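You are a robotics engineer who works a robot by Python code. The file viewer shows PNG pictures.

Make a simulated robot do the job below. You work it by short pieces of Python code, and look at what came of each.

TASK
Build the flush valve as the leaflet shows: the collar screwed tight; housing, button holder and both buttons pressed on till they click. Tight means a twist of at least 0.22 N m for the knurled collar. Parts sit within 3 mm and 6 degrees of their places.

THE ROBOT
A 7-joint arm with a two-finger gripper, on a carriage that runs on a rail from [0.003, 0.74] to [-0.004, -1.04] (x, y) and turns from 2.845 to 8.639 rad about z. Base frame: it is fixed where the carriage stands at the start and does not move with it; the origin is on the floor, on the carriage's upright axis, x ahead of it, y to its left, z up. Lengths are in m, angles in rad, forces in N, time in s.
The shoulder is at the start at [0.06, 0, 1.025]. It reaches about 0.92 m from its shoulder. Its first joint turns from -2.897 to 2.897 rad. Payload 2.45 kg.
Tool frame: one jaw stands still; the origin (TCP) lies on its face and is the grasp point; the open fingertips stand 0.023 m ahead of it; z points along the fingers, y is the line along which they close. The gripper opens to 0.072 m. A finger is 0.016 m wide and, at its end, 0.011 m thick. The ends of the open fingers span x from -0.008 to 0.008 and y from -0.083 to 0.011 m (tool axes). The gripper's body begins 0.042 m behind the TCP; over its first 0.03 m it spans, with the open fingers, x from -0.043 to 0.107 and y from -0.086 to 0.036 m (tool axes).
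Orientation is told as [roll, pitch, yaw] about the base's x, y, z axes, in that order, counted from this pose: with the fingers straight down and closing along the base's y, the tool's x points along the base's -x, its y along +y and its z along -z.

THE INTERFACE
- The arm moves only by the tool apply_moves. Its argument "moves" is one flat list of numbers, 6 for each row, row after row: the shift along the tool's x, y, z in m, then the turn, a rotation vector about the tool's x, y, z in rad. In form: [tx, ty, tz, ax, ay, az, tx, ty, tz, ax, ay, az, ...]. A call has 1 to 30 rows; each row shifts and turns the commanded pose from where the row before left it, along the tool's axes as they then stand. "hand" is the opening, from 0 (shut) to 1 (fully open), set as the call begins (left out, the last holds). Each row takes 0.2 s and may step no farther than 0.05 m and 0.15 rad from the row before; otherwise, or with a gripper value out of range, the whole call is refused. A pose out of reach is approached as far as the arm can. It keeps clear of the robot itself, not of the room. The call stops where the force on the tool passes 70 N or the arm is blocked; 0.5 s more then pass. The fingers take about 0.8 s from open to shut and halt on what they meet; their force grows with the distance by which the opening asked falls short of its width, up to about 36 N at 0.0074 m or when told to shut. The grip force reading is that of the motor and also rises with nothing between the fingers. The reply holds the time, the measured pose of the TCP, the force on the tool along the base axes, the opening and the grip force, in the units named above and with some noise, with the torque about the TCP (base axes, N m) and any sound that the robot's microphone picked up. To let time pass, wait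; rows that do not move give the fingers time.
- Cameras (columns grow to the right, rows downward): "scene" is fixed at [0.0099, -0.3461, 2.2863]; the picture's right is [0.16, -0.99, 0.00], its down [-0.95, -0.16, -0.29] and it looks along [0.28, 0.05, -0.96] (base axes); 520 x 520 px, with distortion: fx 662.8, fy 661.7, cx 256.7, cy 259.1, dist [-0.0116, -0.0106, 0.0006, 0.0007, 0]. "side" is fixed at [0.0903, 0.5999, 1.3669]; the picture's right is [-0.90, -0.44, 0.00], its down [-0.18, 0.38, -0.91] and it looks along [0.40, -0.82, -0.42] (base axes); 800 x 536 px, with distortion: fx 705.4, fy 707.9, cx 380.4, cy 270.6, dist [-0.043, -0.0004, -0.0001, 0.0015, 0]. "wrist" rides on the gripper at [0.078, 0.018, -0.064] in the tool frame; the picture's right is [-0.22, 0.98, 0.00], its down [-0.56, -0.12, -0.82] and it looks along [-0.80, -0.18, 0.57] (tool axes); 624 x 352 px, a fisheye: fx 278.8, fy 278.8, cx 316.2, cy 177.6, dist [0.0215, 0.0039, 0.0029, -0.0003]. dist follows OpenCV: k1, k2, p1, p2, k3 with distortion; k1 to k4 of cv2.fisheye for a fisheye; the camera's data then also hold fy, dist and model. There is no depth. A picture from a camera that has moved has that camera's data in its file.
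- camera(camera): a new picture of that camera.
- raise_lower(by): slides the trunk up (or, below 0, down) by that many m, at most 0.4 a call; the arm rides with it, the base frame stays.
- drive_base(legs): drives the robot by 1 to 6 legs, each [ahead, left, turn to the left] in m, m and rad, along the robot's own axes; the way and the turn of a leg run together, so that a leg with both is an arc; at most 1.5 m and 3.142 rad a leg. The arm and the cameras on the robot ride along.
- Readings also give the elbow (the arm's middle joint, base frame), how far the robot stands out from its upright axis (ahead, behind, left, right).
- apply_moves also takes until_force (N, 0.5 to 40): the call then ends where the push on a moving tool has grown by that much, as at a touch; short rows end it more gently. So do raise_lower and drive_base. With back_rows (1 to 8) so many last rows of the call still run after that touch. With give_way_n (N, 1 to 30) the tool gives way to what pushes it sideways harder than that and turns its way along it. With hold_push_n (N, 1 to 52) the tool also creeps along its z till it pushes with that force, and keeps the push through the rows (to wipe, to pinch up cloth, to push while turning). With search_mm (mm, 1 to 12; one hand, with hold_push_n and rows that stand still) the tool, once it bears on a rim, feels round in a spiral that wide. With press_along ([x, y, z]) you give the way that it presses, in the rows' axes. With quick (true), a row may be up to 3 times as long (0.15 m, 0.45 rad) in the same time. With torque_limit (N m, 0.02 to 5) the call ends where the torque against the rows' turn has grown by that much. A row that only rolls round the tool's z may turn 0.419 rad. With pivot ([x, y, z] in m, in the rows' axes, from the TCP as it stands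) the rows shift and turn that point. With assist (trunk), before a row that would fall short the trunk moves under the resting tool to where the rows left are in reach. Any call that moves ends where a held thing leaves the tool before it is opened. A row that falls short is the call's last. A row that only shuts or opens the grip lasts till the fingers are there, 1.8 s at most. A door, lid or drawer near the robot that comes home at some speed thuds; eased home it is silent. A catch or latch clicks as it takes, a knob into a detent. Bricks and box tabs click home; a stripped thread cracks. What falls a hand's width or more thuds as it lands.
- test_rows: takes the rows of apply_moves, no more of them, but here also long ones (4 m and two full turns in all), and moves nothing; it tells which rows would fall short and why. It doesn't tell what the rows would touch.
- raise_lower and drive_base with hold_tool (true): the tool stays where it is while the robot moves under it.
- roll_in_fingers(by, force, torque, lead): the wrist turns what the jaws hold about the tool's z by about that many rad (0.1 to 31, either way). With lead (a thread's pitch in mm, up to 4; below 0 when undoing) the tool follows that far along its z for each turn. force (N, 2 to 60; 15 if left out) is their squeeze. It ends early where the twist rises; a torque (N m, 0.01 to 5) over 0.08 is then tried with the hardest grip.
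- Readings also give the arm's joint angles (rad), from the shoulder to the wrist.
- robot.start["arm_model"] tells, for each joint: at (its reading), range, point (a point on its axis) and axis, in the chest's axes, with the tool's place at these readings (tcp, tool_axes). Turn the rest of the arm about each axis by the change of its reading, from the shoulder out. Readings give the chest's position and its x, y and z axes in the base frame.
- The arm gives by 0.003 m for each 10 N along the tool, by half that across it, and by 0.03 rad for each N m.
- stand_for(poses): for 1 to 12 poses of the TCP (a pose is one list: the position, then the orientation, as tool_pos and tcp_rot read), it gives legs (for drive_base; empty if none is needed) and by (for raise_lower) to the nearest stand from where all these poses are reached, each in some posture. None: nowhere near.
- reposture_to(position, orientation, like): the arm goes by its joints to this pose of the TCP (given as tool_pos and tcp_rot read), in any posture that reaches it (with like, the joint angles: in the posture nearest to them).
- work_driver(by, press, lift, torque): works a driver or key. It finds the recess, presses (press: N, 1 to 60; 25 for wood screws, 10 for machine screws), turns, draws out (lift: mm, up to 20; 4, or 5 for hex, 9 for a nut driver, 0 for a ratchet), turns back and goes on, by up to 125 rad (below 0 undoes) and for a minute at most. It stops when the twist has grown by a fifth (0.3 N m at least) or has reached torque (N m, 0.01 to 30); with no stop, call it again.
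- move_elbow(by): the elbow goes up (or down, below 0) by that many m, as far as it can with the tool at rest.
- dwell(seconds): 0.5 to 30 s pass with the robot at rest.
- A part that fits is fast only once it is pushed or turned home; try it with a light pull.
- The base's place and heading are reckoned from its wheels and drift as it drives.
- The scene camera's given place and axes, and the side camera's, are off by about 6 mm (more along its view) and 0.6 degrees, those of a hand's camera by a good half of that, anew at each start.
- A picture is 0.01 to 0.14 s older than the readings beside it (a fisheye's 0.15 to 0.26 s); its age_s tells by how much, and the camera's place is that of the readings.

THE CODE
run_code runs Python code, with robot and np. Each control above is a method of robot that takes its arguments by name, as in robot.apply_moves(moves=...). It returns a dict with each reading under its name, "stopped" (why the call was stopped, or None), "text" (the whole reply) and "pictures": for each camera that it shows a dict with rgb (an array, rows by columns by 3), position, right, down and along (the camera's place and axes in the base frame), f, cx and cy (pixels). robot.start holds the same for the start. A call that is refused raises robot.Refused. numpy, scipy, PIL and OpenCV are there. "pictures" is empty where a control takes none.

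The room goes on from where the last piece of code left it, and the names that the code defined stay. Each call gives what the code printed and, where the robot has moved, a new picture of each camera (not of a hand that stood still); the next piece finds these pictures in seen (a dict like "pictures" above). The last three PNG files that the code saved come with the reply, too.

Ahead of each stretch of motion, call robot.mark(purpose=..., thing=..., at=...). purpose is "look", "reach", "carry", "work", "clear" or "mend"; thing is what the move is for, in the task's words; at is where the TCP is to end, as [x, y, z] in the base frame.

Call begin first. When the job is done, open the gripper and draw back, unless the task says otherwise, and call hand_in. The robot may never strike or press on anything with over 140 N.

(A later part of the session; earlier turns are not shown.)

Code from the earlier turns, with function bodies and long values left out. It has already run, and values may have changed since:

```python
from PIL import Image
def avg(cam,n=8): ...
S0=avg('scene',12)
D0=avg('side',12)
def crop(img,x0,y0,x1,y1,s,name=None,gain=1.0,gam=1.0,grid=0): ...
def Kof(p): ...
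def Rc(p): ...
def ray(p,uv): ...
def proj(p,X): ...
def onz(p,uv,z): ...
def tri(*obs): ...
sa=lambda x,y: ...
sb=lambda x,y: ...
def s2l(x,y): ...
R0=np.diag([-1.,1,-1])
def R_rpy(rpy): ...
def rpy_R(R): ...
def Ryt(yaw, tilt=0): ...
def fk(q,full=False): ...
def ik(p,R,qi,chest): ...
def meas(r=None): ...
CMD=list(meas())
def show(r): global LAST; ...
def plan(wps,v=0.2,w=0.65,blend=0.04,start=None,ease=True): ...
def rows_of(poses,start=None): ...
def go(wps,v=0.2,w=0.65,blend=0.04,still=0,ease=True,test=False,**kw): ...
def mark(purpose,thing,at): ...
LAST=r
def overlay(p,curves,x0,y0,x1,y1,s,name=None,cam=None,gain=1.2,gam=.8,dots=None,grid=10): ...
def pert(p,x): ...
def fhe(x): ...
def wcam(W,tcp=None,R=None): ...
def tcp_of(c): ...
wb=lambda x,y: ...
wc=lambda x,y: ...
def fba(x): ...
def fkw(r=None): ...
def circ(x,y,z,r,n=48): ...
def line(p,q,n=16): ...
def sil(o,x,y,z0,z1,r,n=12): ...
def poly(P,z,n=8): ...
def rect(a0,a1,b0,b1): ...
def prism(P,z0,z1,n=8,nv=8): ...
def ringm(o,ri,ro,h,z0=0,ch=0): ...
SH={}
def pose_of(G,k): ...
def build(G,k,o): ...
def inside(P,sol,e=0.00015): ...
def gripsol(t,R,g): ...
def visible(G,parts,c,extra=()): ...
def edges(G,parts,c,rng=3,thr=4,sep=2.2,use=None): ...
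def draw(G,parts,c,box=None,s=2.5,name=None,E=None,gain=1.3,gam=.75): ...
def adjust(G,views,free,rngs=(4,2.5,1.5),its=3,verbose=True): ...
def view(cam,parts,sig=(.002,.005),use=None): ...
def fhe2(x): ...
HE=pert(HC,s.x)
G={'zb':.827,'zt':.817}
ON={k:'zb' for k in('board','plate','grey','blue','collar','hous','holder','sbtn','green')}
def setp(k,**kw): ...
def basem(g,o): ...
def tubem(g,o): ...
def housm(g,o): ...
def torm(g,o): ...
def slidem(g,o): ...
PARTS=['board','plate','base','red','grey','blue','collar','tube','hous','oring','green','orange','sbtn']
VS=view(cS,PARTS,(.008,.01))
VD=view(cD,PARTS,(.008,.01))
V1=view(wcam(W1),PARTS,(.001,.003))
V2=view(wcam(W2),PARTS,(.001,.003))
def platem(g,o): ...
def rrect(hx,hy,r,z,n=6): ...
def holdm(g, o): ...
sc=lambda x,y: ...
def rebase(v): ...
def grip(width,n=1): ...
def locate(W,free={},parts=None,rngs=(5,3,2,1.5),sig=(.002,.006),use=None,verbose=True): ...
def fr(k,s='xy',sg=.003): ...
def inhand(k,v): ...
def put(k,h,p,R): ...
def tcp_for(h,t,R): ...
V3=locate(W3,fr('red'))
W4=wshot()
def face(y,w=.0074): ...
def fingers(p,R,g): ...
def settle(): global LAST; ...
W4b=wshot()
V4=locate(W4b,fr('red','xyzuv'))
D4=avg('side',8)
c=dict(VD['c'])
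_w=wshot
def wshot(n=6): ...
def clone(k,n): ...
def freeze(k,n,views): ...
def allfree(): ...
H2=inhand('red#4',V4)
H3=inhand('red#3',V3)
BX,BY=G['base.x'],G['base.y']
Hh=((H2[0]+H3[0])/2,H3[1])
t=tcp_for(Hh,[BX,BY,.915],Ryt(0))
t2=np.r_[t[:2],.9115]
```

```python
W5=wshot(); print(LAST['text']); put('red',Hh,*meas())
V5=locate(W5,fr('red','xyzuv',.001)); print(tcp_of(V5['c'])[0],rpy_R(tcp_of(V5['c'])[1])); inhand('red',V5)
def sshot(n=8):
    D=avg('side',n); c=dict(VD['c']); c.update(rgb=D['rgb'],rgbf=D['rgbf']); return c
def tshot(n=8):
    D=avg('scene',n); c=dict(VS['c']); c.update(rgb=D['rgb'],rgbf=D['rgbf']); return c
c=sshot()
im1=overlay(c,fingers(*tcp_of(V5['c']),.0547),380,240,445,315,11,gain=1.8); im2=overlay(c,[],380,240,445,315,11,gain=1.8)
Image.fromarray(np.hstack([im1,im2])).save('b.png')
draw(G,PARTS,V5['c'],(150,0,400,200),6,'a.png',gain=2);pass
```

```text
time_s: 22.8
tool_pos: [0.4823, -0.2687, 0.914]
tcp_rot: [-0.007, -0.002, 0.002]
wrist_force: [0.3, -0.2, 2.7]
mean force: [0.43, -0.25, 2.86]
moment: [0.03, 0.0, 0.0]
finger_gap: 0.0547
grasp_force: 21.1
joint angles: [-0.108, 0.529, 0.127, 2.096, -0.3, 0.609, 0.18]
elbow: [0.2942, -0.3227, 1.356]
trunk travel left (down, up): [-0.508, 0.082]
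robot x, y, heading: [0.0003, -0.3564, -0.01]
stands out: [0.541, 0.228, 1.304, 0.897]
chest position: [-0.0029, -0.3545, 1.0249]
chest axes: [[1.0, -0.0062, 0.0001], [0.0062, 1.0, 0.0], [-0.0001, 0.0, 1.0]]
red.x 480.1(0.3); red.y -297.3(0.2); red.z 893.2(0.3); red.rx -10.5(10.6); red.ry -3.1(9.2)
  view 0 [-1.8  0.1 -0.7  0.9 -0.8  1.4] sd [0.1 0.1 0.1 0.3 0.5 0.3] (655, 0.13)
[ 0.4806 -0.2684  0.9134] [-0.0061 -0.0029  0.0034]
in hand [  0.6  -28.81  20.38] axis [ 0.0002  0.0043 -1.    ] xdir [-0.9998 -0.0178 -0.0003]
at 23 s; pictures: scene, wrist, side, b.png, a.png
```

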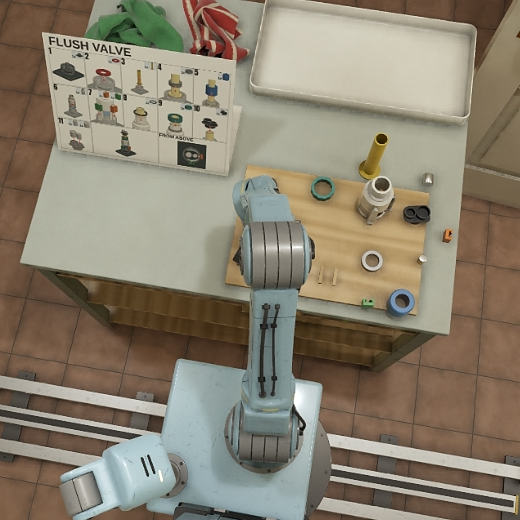

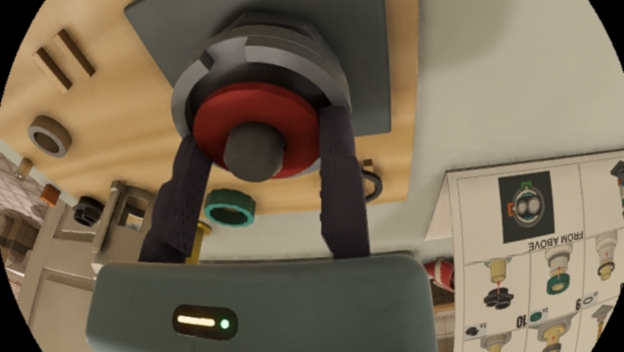

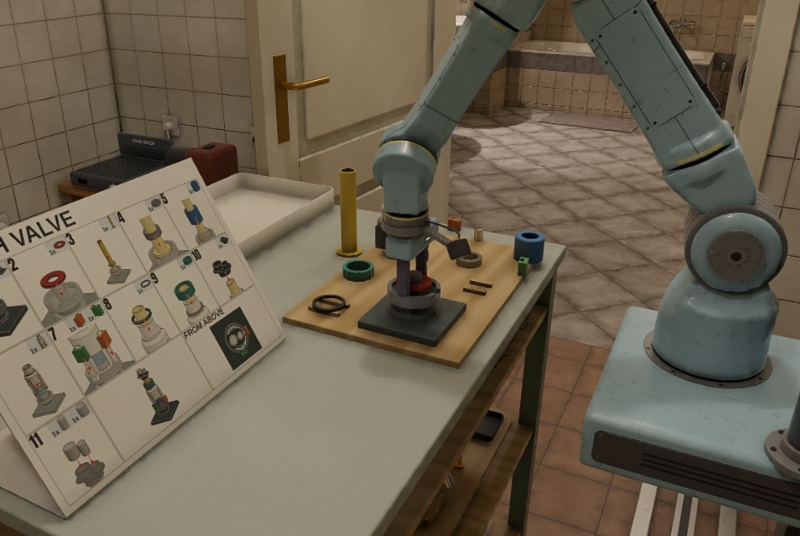

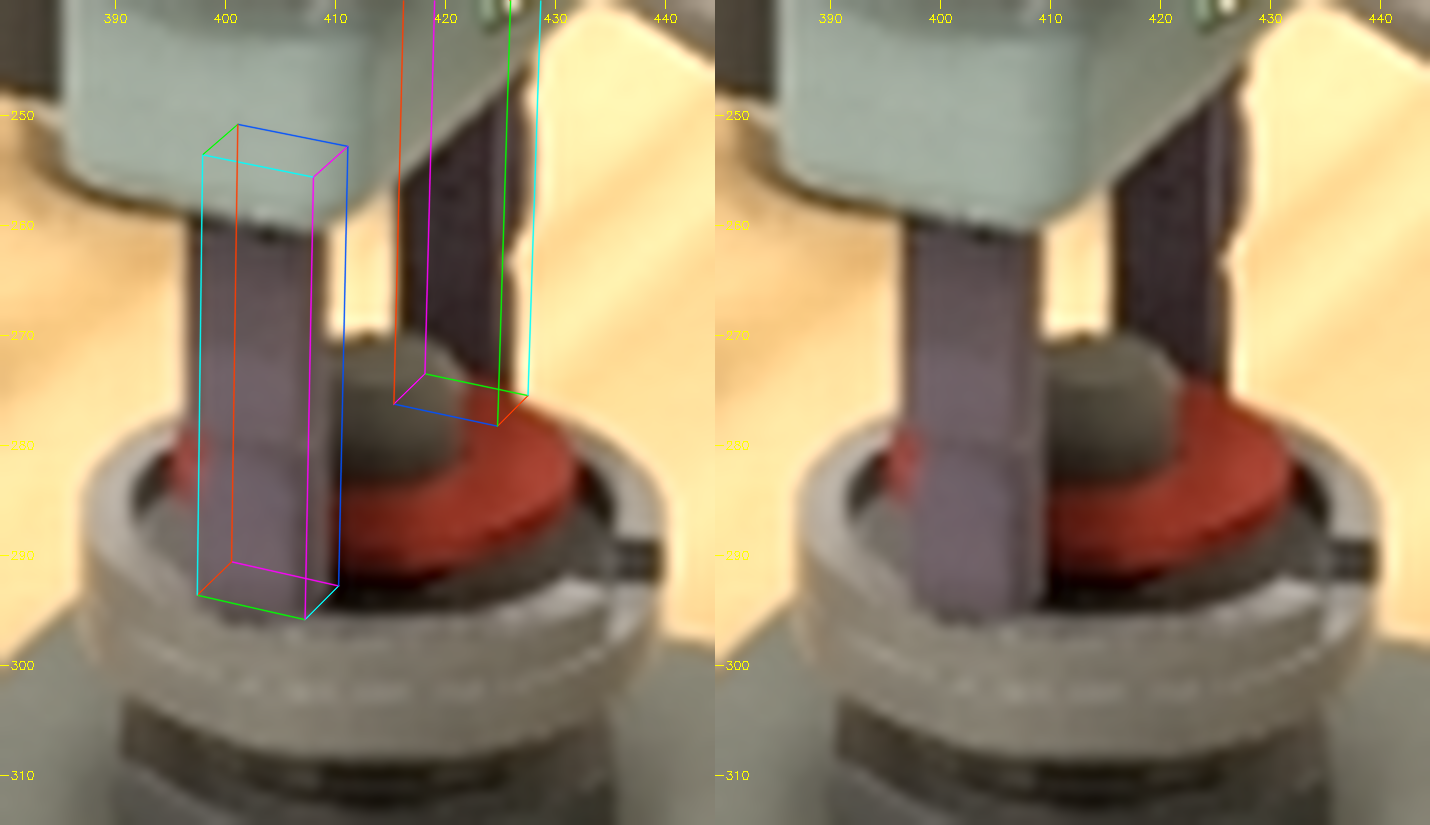

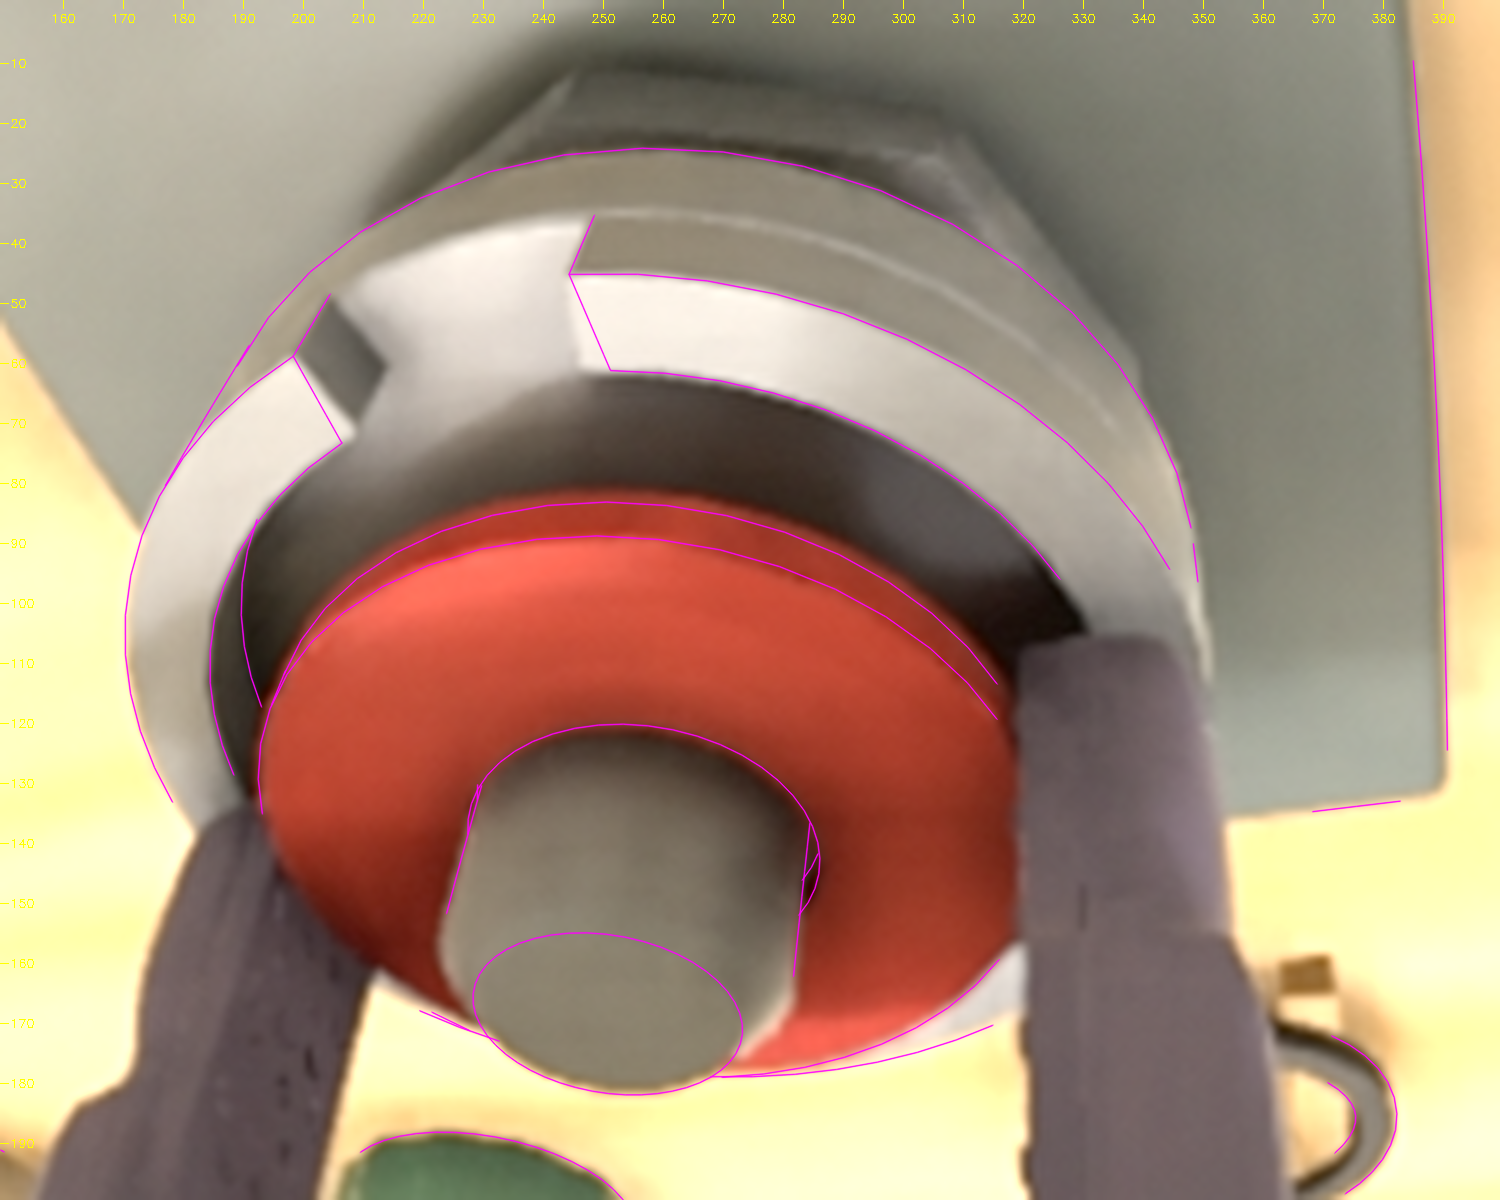

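```python
freeze('red','red#5',[V5])
ALLV=[VS,VD,V1,V2,V3,V4,V5]
old=HE['position'].copy(); HE['position']=np.array([.0813,.0163,-.0636]); sh=R0@(HE['position']-old); print(sh)
for k in list(G):
    n=k.rsplit('.',1)[0]
    if k.endswith('.x'): G[k]+=sh[0]
    if k.endswith('.y'): G[k]+=sh[1]
    if (k.endswith('.z') and n not in ON) or k in('zb','zt'): G[k]+=sh[2]
for v in ALLV:
    v['cam']=dict(v['cam'],position=v['cam']['position']+sh); v['c']=pert(v['cam'],v['x'])
def basem(g,o):
    ro,ri,d,rp,hp,rt,hb=[g(s) for s in('ro','ri','d','rp','hp','rt','hb')]; a0=np.arcsin(g('nw')/ro)
    def arc(r,z):
        a=np.linspace(-np.pi+a0,np.pi-a0,60); return np.c_[r*np.cos(a),r*np.sin(a),np.full(60,z)]
    c=[arc(ro,0),arc(ri,0),arc(ri,-d),circ(0,0,-d,rp),circ(0,0,hp,rt),circ(0,0,-hb,ro)]+sil(o,0,0,-d,hp-.005,rp)+sil(o,0,0,-hb,0,ro)
    for sgn in(1,-1):
        O=[-ro*np.cos(a0),sgn*ro*np.sin(a0)]; I=[-ri*np.cos(a0),sgn*ri*np.sin(a0)]
        c+=[line(O+[0],I+[0],7),line(O+[-d],I+[-d],7),line(O+[0],O+[-d],7),line(I+[0],I+[-d],7)]
    return c,[('c',ri,ro,-d-.001,0),('c',0,ro,-hb,-d),('c',0,rp,-d-.001,hp-.004),('k',rp,rt,hp-.0045,hp),('c',0,.037,-.045,-hb-.001)]
SH['base']=basem
def gripsol(t,R,g): return (t,R,[('b',-.0095,.0095,-.0008,.0175,-.05,.0245),('b',-.0095,.0095,-g-.019,-g+.0005,-.05,.0245),('b',-.024,.024,-.089,.027,-.1,-.0415)])
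BX,BY=G['base.x'],G['base.y']; print(BX,BY,G['base.z'],G['zb'],G['zt'],G['tube.x'],G['tube.y'])
CMD[0]=np.array([.4808,-.2690,.9120])
mark('clear','red seal',CMD[0]+[0,.002,.06])
grip(.062)
pre=np.array([G['tube.x'],G['tube.y']+.0149+.005,1.03])
go([(CMD[0]+[0,.002,.004],None),(CMD[0]+[0,.002,.08],None),(pre+[-.08,.08,.02],None),(pre,Ryt(0))],test=True)
mark('reach','yellow tube',pre+[0,-.005,-.066])
go([(CMD[0]+[0,.002,.004],None),(CMD[0]+[0,.002,.08],None),(pre+[-.08,.08,.02],None),(pre,Ryt(0))],v=.17,blend=.03)
setp('red',x=BX,y=BY,z=G['base.z']-G['base.d'],rx=0,ry=0,h=.004)
W6=wshot(); V6=locate(W6,{**fr('tube'),'tube.h':.003,'tube.ri':.002,'tube.ro':.0005}); rebase(V6)
draw(G,PARTS,V6['c'],(0,0,624,280),2.6,'a.png',V6['E']); draw(G,PARTS,sshot(),(370,250,460,330),9,'b.png'); pass
```

```text
[-0.0023  0.0017  0.003 ]
0.4782578935333783 -0.2962578372918965 0.8902571522740018 0.83183270238956 0.8202131880989704 0.7078485808187989 -0.5048251079417418
tool_pos: [0.4823, -0.2687, 0.9139] | tcp_rot: [-0.007, -0.002, 0.002] | wrist_force: [0.3, -0.4, 2.5] | mean force: [-0.03, -0.33, 3.12] | moment: [0.01, 0.05, -0.01] | finger_gap: 0.0622 | grasp_force: 0.2 | joint angles: [-0.106, 0.529, 0.129, 2.096, -0.3, 0.609, 0.18] | joints allow a turn about the tool's z of: [5.236, -3.84] | chest position: [-0.0029, -0.3545, 1.0249]
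   meas-cmd mm [1.5 0.3 1.9] deg [-0.4  -0.11  0.11]
13 every row is in reach
tool_pos: [0.7072, -0.4848, 1.0322] | tcp_rot: [-0.007, -0.001, 0.002] | wrist_force: [0.8, -0.6, 0.5] | moment: [0.02, 0.05, 0.02] | finger_gap: 0.0622 | grasp_force: 0.0 | joint angles: [0.223, 0.883, 0.077, 0.93, -0.538, 1.585, -0.635] | joints allow a turn about the tool's z of: [4.887, -2.443] | chest position: [-0.0029, -0.3544, 1.0249]
   meas-cmd mm [-0.6  0.1  2.2] deg [-0.4  -0.06  0.11]
tube.x 707.1(2.2); tube.y -505.1(1.5); tube.h 163.8(2.4); tube.ri 12.3(0.6); tube.ro 14.9(0.5)
  view 0 [ 0.1  0.5 -0.2  1.5 -0.   0. ] sd [1.6 1.6 1.8 4.6 5.4 5.7] (28, 0.3)
vision tcp [ 0.7071 -0.4843  1.0318] vis-cmd mm [-0.7  0.6  1.8] deg [-0.31 -0.12  0.12] vis-meas [ 0.1  0.6 -0.2] [ 0.09 -0.    0.  ]
at 27 s; pictures: scene, wrist, side, a.png, b.png
```

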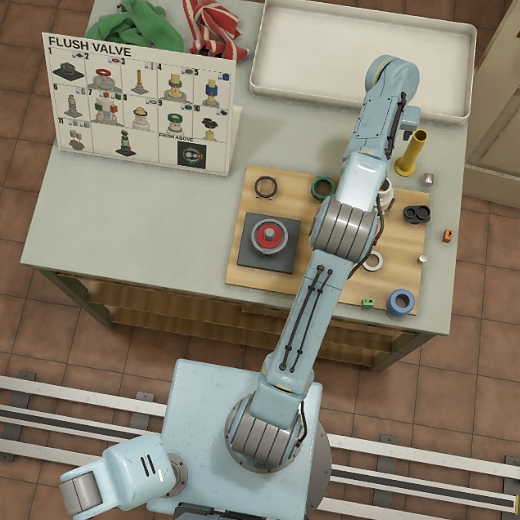

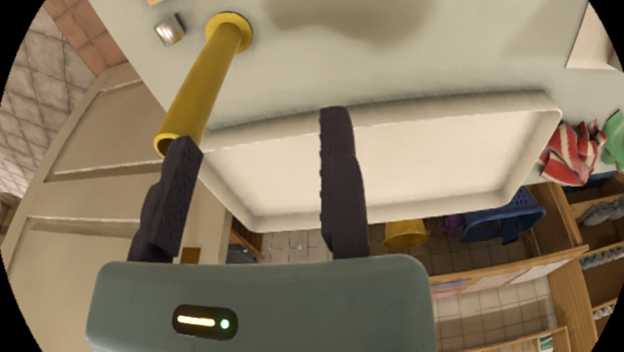

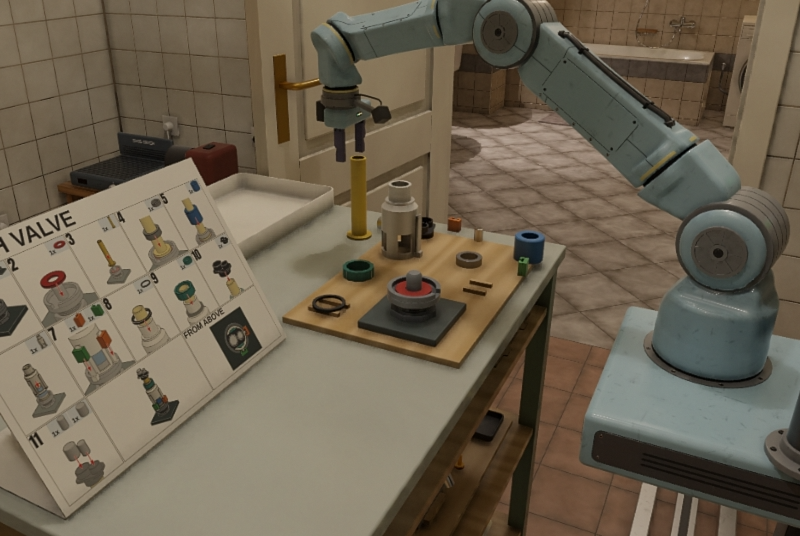

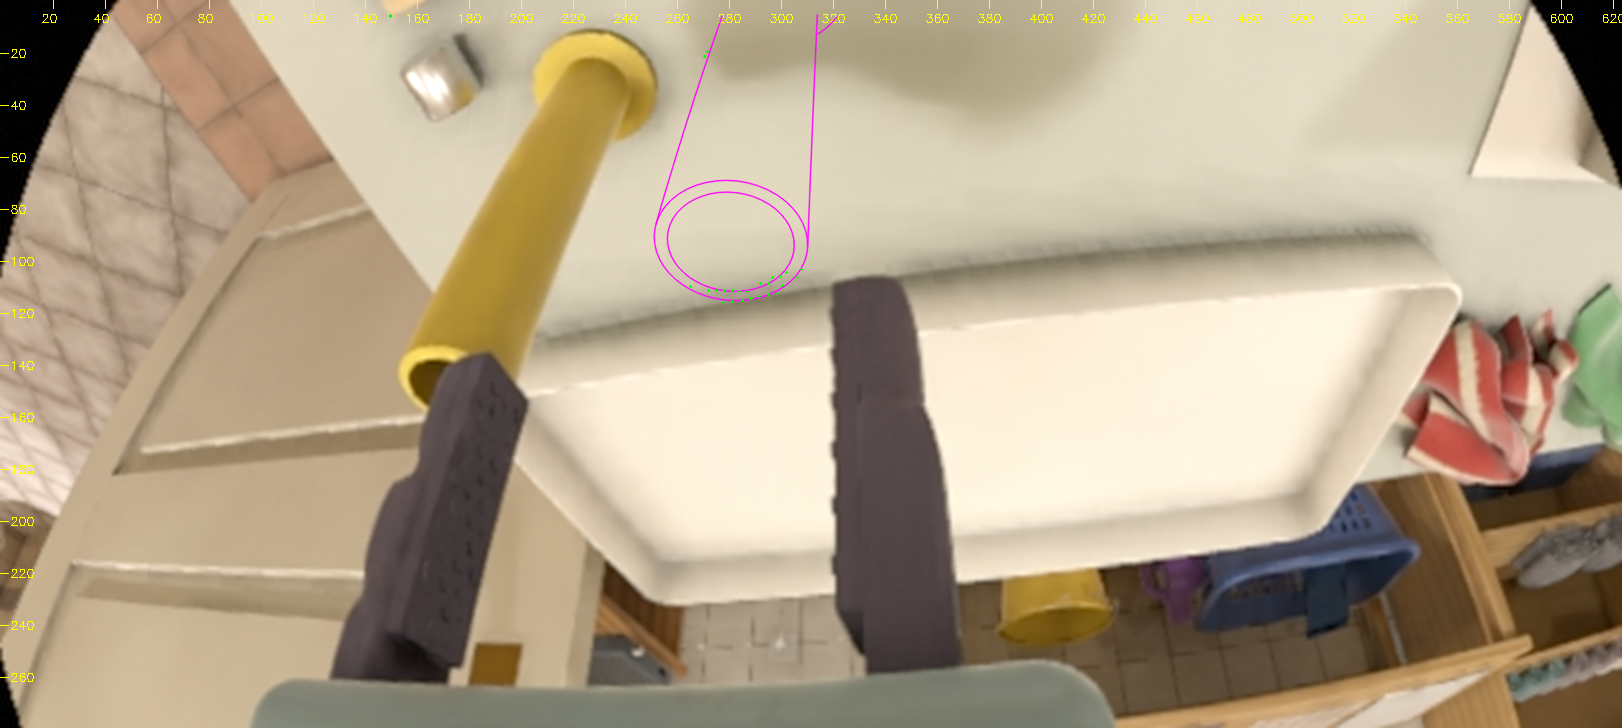

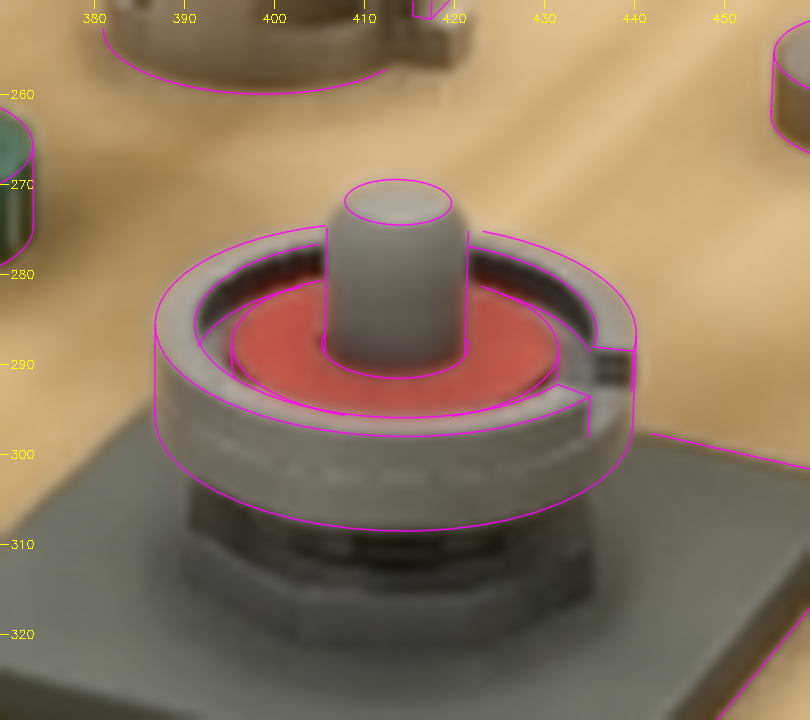

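```python
cd=sshot(); ct=tshot()
print(tri((ct,(420.5,135.5)),(cd,(358.5,156.5))), tri((ct,(405,167.5)),(cd,(358.5,235))))
clone('tube','tube#0')
for v in ALLV: v['parts']=['tube#0' if p=='tube' else p for p in v['parts']]
setp('tube#0',x=.70785,y=-.50483)
X=tri((ct,(420.5,135.5)),(cd,(358.5,156.5)))[0]; setp('tube',x=X[0],y=X[1],ri=.0125,h=.164)
W6b=wshot(); print('change in 0.5 s',np.abs(W6b['rgbf']-W6['rgbf'])[:160,150:260].mean())
V6=view(wcam(W6b),PARTS,(.0015,.003)); vd=view(cd,PARTS,None,['tube']); vt=view(ct,PARTS,None,['tube'])
adjust(G,[V6,vd,vt],{**fr('tube'),'tube.h':.003,'tube.ri':.002,'tube.ro':.0005,'tube.rf':.001,'tube.hf':.001},rngs=(5,3,2,1.5))
draw(G,PARTS,V6['c'],(130,0,290,170),8,'a.png',V6['E'],gain=1)
Image.fromarray(np.hstack([crop(np.clip(128+2*(cd['rgbf']-D0['rgbf']),0,255),270,140,580,380,3),crop(np.clip(128+2*(ct['rgbf']-S0['rgbf']),0,255),220,100,480,340,3)])).save('b.png')
crop(W6b['rgbf'],140,0,200,60,16,'c.png',grid=10);pass
```

```text
(array([ 0.7293, -0.5886,  0.986 ]), [array([0. , 0.1]), array([-0.1, -0. ])]) (array([ 0.7304, -0.5904,  0.8191]), [array([-0.1, -0.8]), array([0.9, 0.4])])
change in 0.5 s 3.3315876
tube.x 730.8(0.3); tube.y -588.0(0.4); tube.h 163.6(0.8); tube.ri 12.5(2.0); tube.ro 15.0(0.1); tube.rf 25.9(0.3); tube.hf 4.5(0.7)
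  view 0 [ 0.4  0.7 -0.5  1.   0.2  0.5] sd [0.8 0.8 1.2 2.1 1.9 2.8] (111, 0.11)
at 28 s; pictures: scene, wrist, side, a.png, b.png, c.png
```

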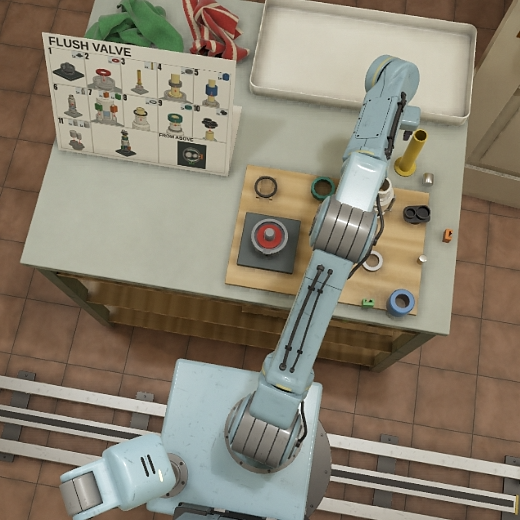

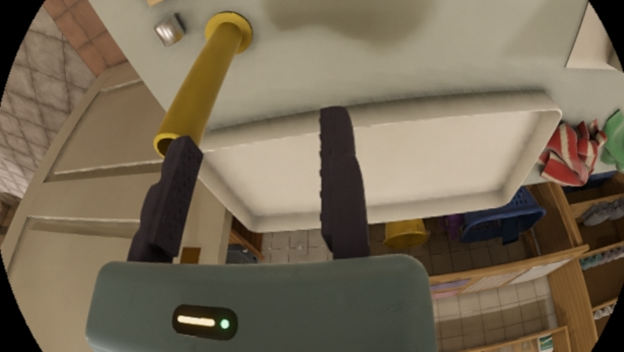

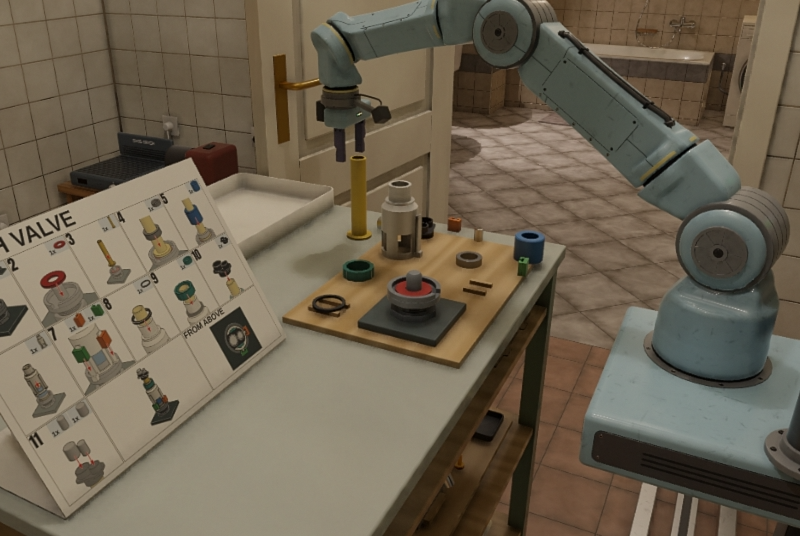

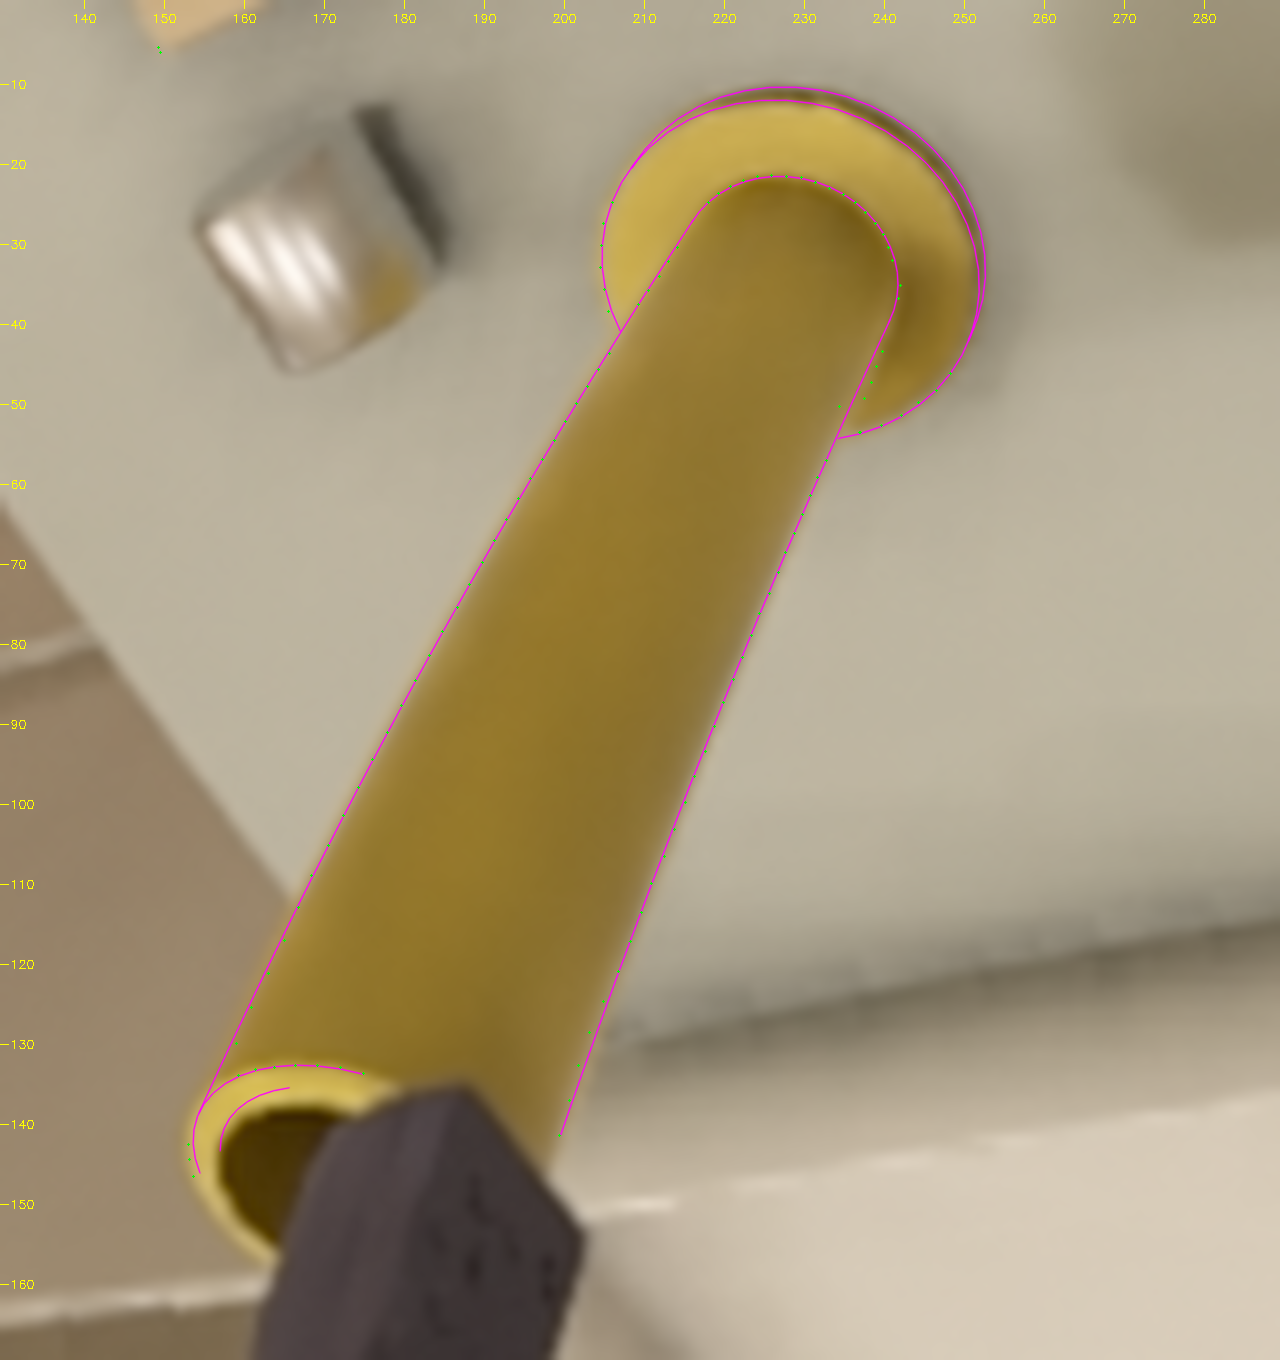

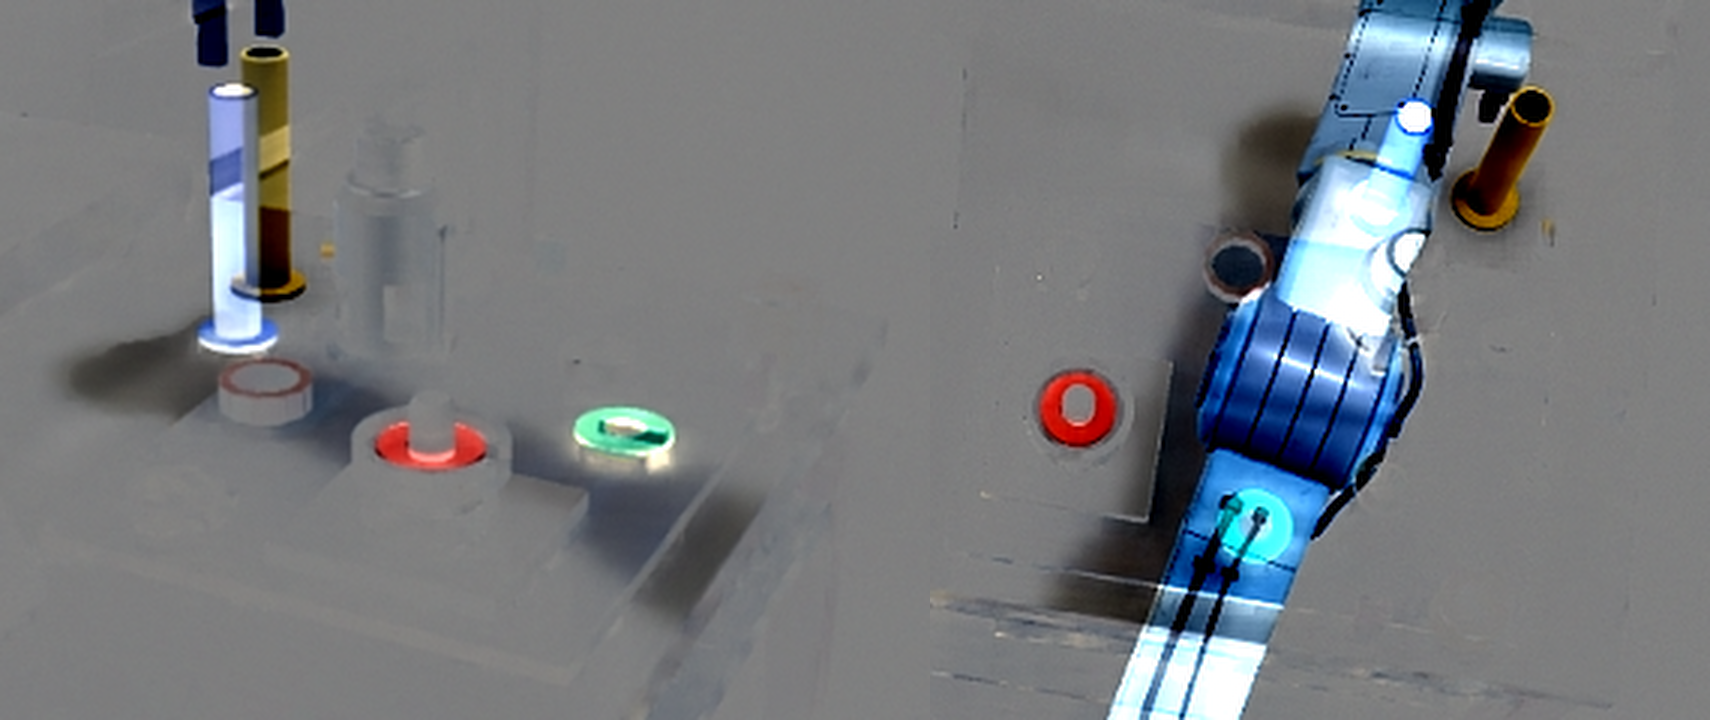

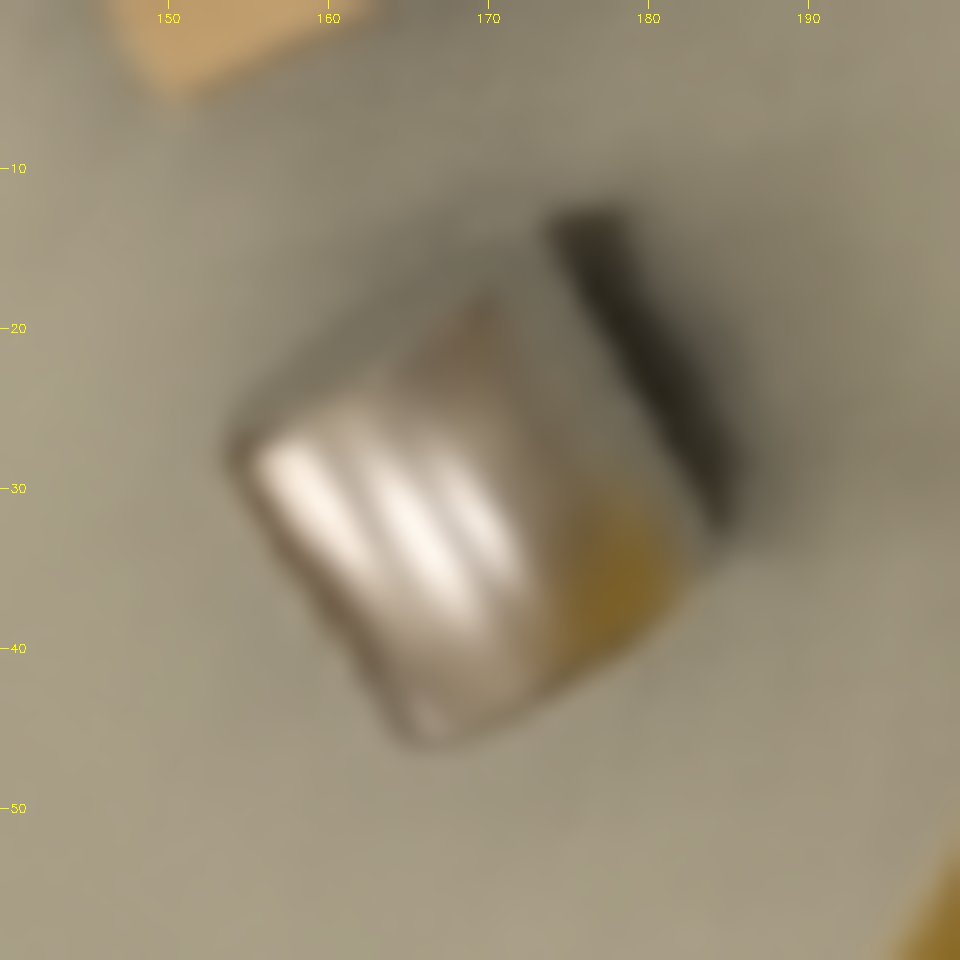

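```python
rebase(V6)
tx,ty=G['tube.x'],G['tube.y']
wp=[([tx-.003,ty+.025,1.022],Ryt(0)),([tx,ty+.023,1.005],None),([tx,ty+.021,.968],None)]
go(wp,test=True)
CH=np.array(LAST['chest position'])
for p,_ in wp: print(ik(np.array(p),Ryt(0),np.array(LAST['joint angles']),CH))
```

```text
vision tcp [ 0.7074 -0.4841  1.0315] vis-cmd mm [ 0.3  0.2 -0.3] deg [-0.03  0.02  0.02] vis-meas [ 0.4  0.8 -0.5] [0.06 0.01 0.03]
6 every row is in reach
(array([ 0.305 ,  1.0849,  0.0136,  0.5332, -0.5955,  1.8447, -0.8814]), np.float64(0.00020514965442419708))
(array([ 0.307 ,  1.1041,  0.0157,  0.5439, -0.5782,  1.8036, -0.8628]), np.float64(0.0001849155051152886))
(array([ 0.3124,  1.1111,  0.0229,  0.6423, -0.5226,  1.6626, -0.7999]), np.float64(9.428354435236552e-05))
at 28 s; pictures: scene, wrist, side
```

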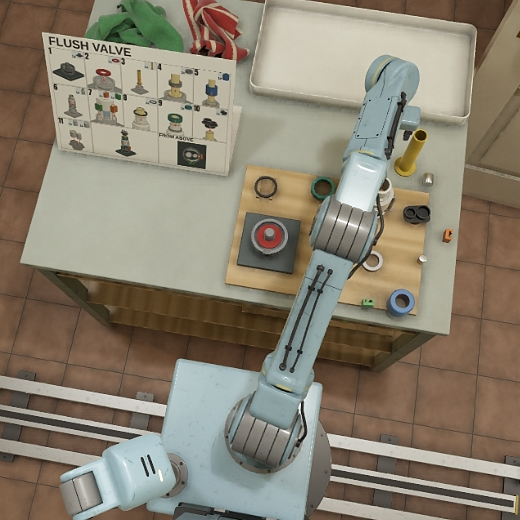

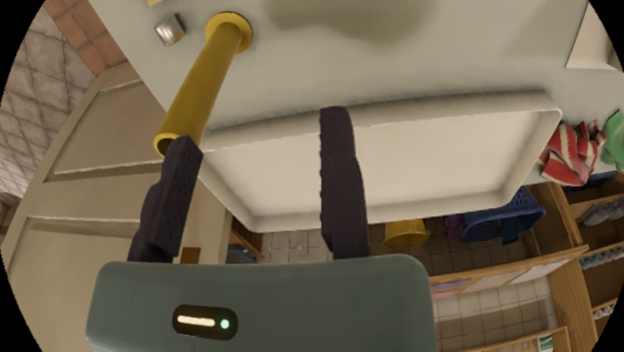

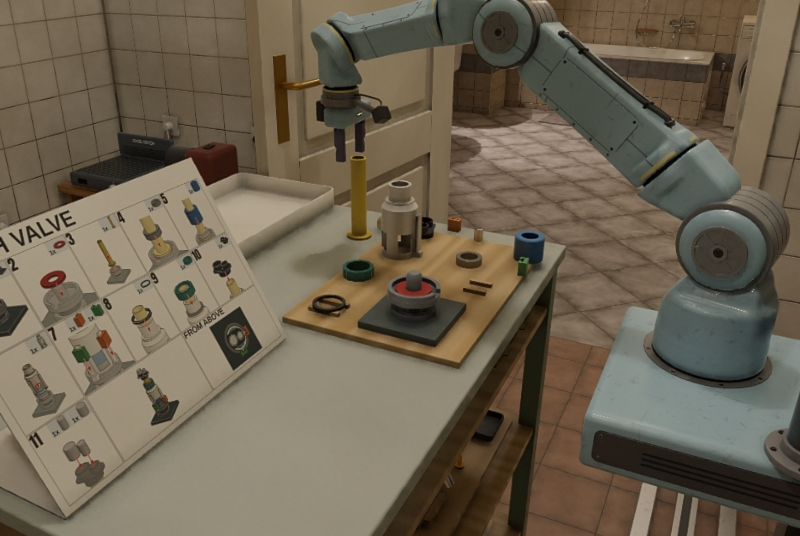

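```python
mark('reach','yellow tube',[tx,ty+.015,.968])
go([([tx,ty+.024,1.024],Ryt(0)),([tx,ty+.023,.985],None)],v=.1,blend=.012,hand=.05/.072)
W7=wshot(); V7=locate(W7,{'tube.ri':.002,'tube.h':.0005}); rebase(V7)
draw(G,PARTS,V7['c'],(150,0,400,220),5,'a.png',V7['E'],gain=1);pass
```

```text
tool_pos: [0.7311, -0.5646, 0.9836] | tcp_rot: [0.002, -0.001, 0.001] | wrist_force: [-0.2, -0.3, -0.1] | moment: [-0.01, -0.02, 0.02] | finger_gap: 0.0502 | grasp_force: 0.1 | joint angles: [0.314, 1.098, 0.059, 0.623, -0.572, 1.707, -0.808] | joints allow a turn about the tool's z of: [4.189, -2.269] | chest position: [-0.0028, -0.3544, 1.0249]
   meas-cmd mm [ 0.3  0.4 -1.4] deg [ 0.11 -0.06  0.06]
tube.ri 12.2(0.1); tube.h 163.6(0.5)
  view 0 [ -0.1   0.5  -2.7  -2.2 -12.8   0.4] sd [0.5 0.5 0.6 1.6 2.9 5.8] (142, 0.32)
vision tcp [ 0.7318 -0.5642  0.9816] vis-cmd mm [ 1.   0.9 -3.4] deg [-0.12 -0.79  0.08] vis-meas [ 0.7  0.4 -1.6] [-0.12 -0.74  0.02]
at 31 s; pictures: scene, wrist, side, a.png
```

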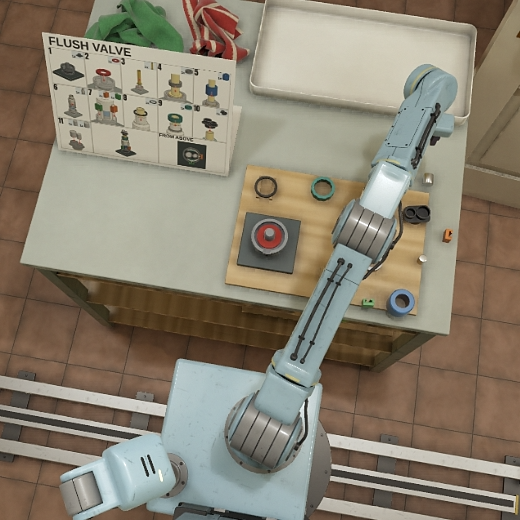

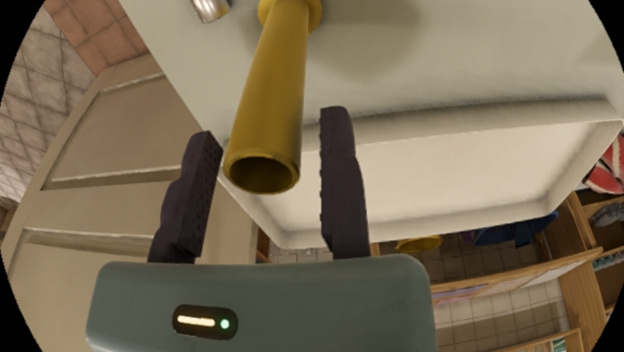

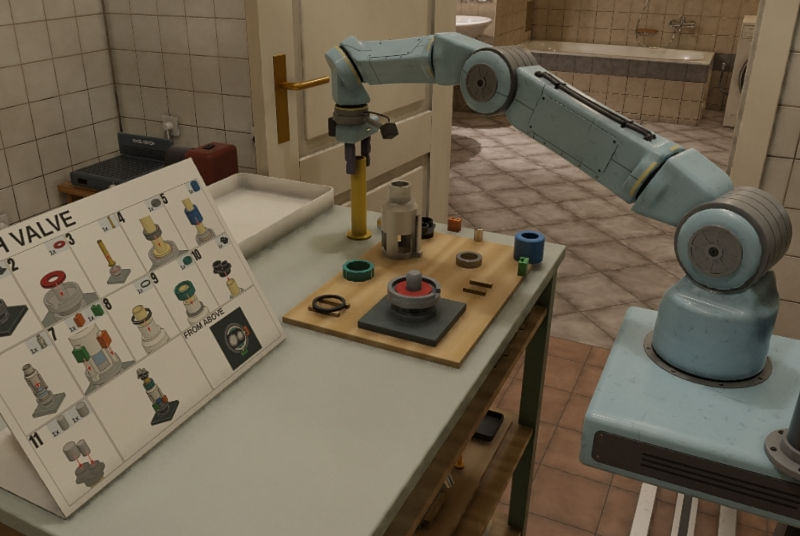

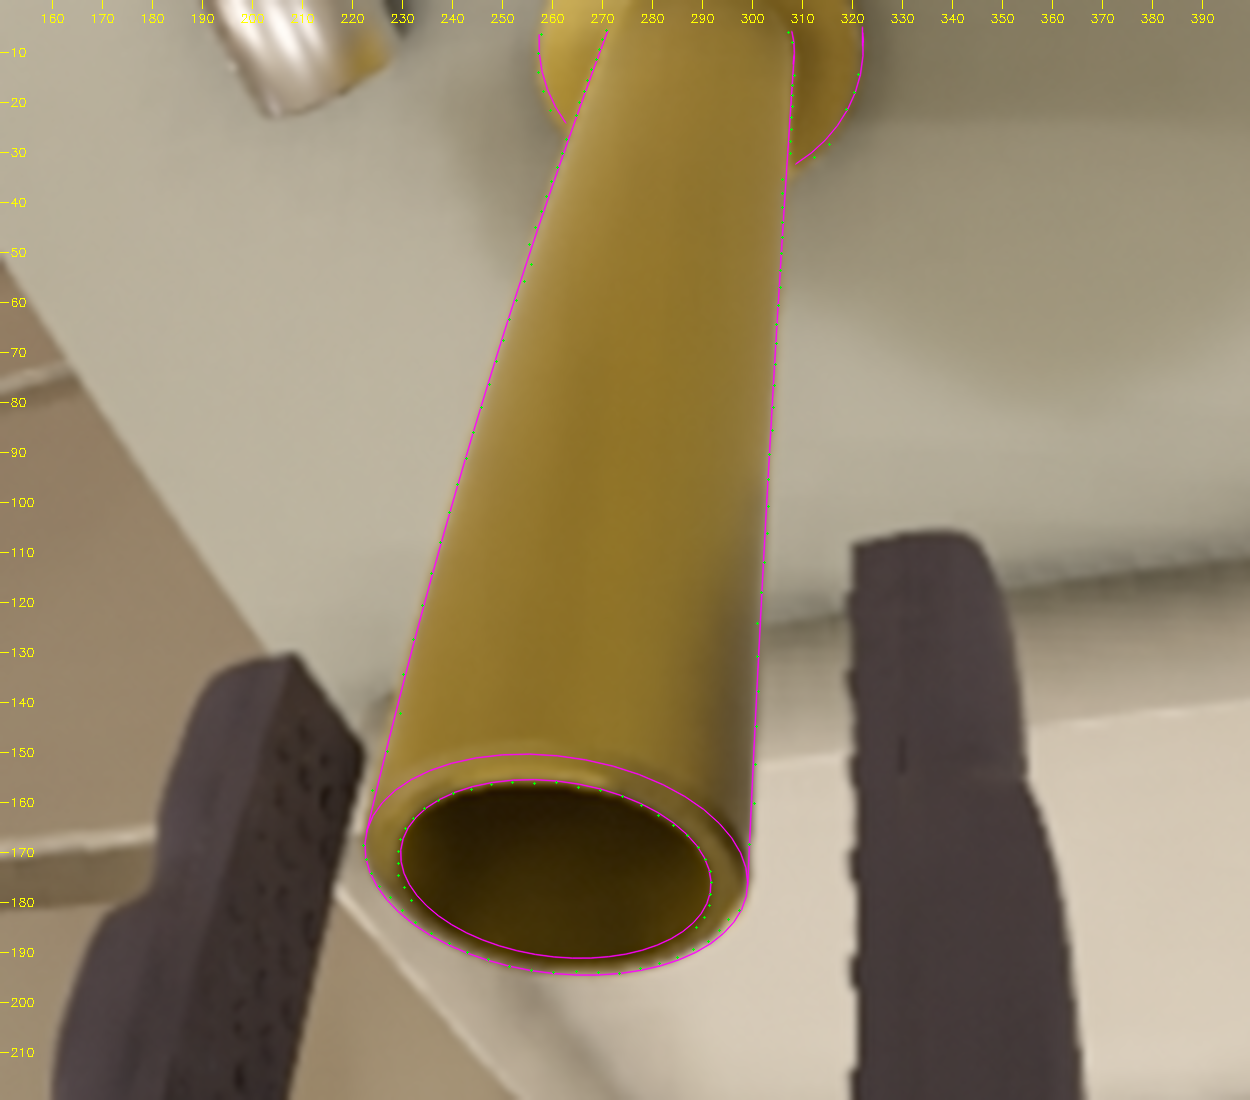

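```python
def tubem(g,o):
    h,ro,ri,hf,rf,ch=[g(s) for s in('h','ro','ri','hf','rf','ch')]
    return [circ(0,0,h,ri),circ(0,0,h,ro-ch*.8),circ(0,0,h-ch,ro),circ(0,0,hf,ro),circ(0,0,hf,rf),circ(0,0,0,rf)]+sil(o,0,0,hf,h-ch,ro,40)+sil(o,0,0,0,hf,rf,4),[('c',ri,ro,0,h-ch),('c',ri,ro-ch*.8,0,h),('c',ri,rf,0,hf)]
SH['tube']=tubem; setp('tube',ch=.0015,h=.165)
V7=locate(W7,{'tube.ri':.001,'tube.h':.001,'tube.ch':.0005},sig=(.0015,.002)); rebase(V7)
mark('reach','yellow tube',[tx,ty+.015,.97])
go([([tx,ty+.0152,.970],Ryt(0))],v=.04)
grip(.0235)
W8=wshot(); cd=sshot()
V8=view(wcam(W8),PARTS,(.001,.002)); vd=view(cd,PARTS,None,['tube']); adjust(G,[V8,vd],{**fr('tube'),'tube.rx':.005,'tube.ry':.002}); Hh=inhand('tube',V8); rebase(V8)
```

```text
tube.ri 12.2(0.1); tube.h 164.8(0.6); tube.ch 1.4(0.1)
  view 0 [ 1.4 -0.1 -1.5  2.7 -1.4  0.1] sd [0.3 0.2 0.7 1.  1.6 2. ] (156, 0.17)
vision tcp [ 0.7326 -0.5646  0.9818] vis-cmd mm [ 0.8 -0.4  0.2] deg [ 0.28  0.66 -0.02] vis-meas [ 1.5  0.  -1.4] [ 0.16 -0.08  0.  ]
tool_pos: [0.7301, -0.5721, 0.9731] | tcp_rot: [0.0, -0.001, 0.001] | wrist_force: [-0.1, 0.7, -0.3] | moment: [0.02, -0.02, 0.0] | finger_gap: 0.0502 | grasp_force: 0.0 | joint angles: [0.326, 1.11, 0.063, 0.632, -0.564, 1.679, -0.806] | joints allow a turn about the tool's z of: [4.189, -2.269] | chest position: [-0.0029, -0.3544, 1.0249]
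   meas-cmd mm [-0.7  0.7  3.1] deg [ 0.   -0.06  0.06]
tool_pos: [0.7301, -0.5724, 0.9727] | tcp_rot: [0.0, 0.007, 0.001] | wrist_force: [-0.3, 0.2, -0.4] | mean force: [0.03, -0.41, 0.42] | moment: [0.02, 0.01, 0.04] | finger_gap: 0.0299 | grasp_force: 27.9 | joint angles: [0.325, 1.119, 0.058, 0.614, -0.572, 1.702, -0.817] | joints allow a turn about the tool's z of: [4.189, -2.269] | chest position: [-0.0028, -0.3544, 1.0249]
   meas-cmd mm [-0.7  0.4  2.7] deg [-0.    0.4   0.06]
tube.x 730.1(0.5); tube.y -586.8(0.8); tube.rx -4.0(2.0); tube.ry -0.4(1.6)
  view 0 [ 0.9  0.3 -1.7  1.2  0.1  0.2] sd [0.5 0.8 0.2 1.8 1.6 2. ] (142, 0.3)
in hand [ -0.22 -14.91 150.78] axis [ 0.0074  0.0051 -1.    ] xdir [-1.     -0.0012 -0.0074]
vision tcp [ 0.731 -0.572  0.971] vis-cmd mm [0.2 0.8 1. ] deg [0.07 0.4  0.07] vis-meas [ 0.9  0.4 -1.7] [0.07 0.   0.01]
at 33 s; pictures: scene, wrist, side
```

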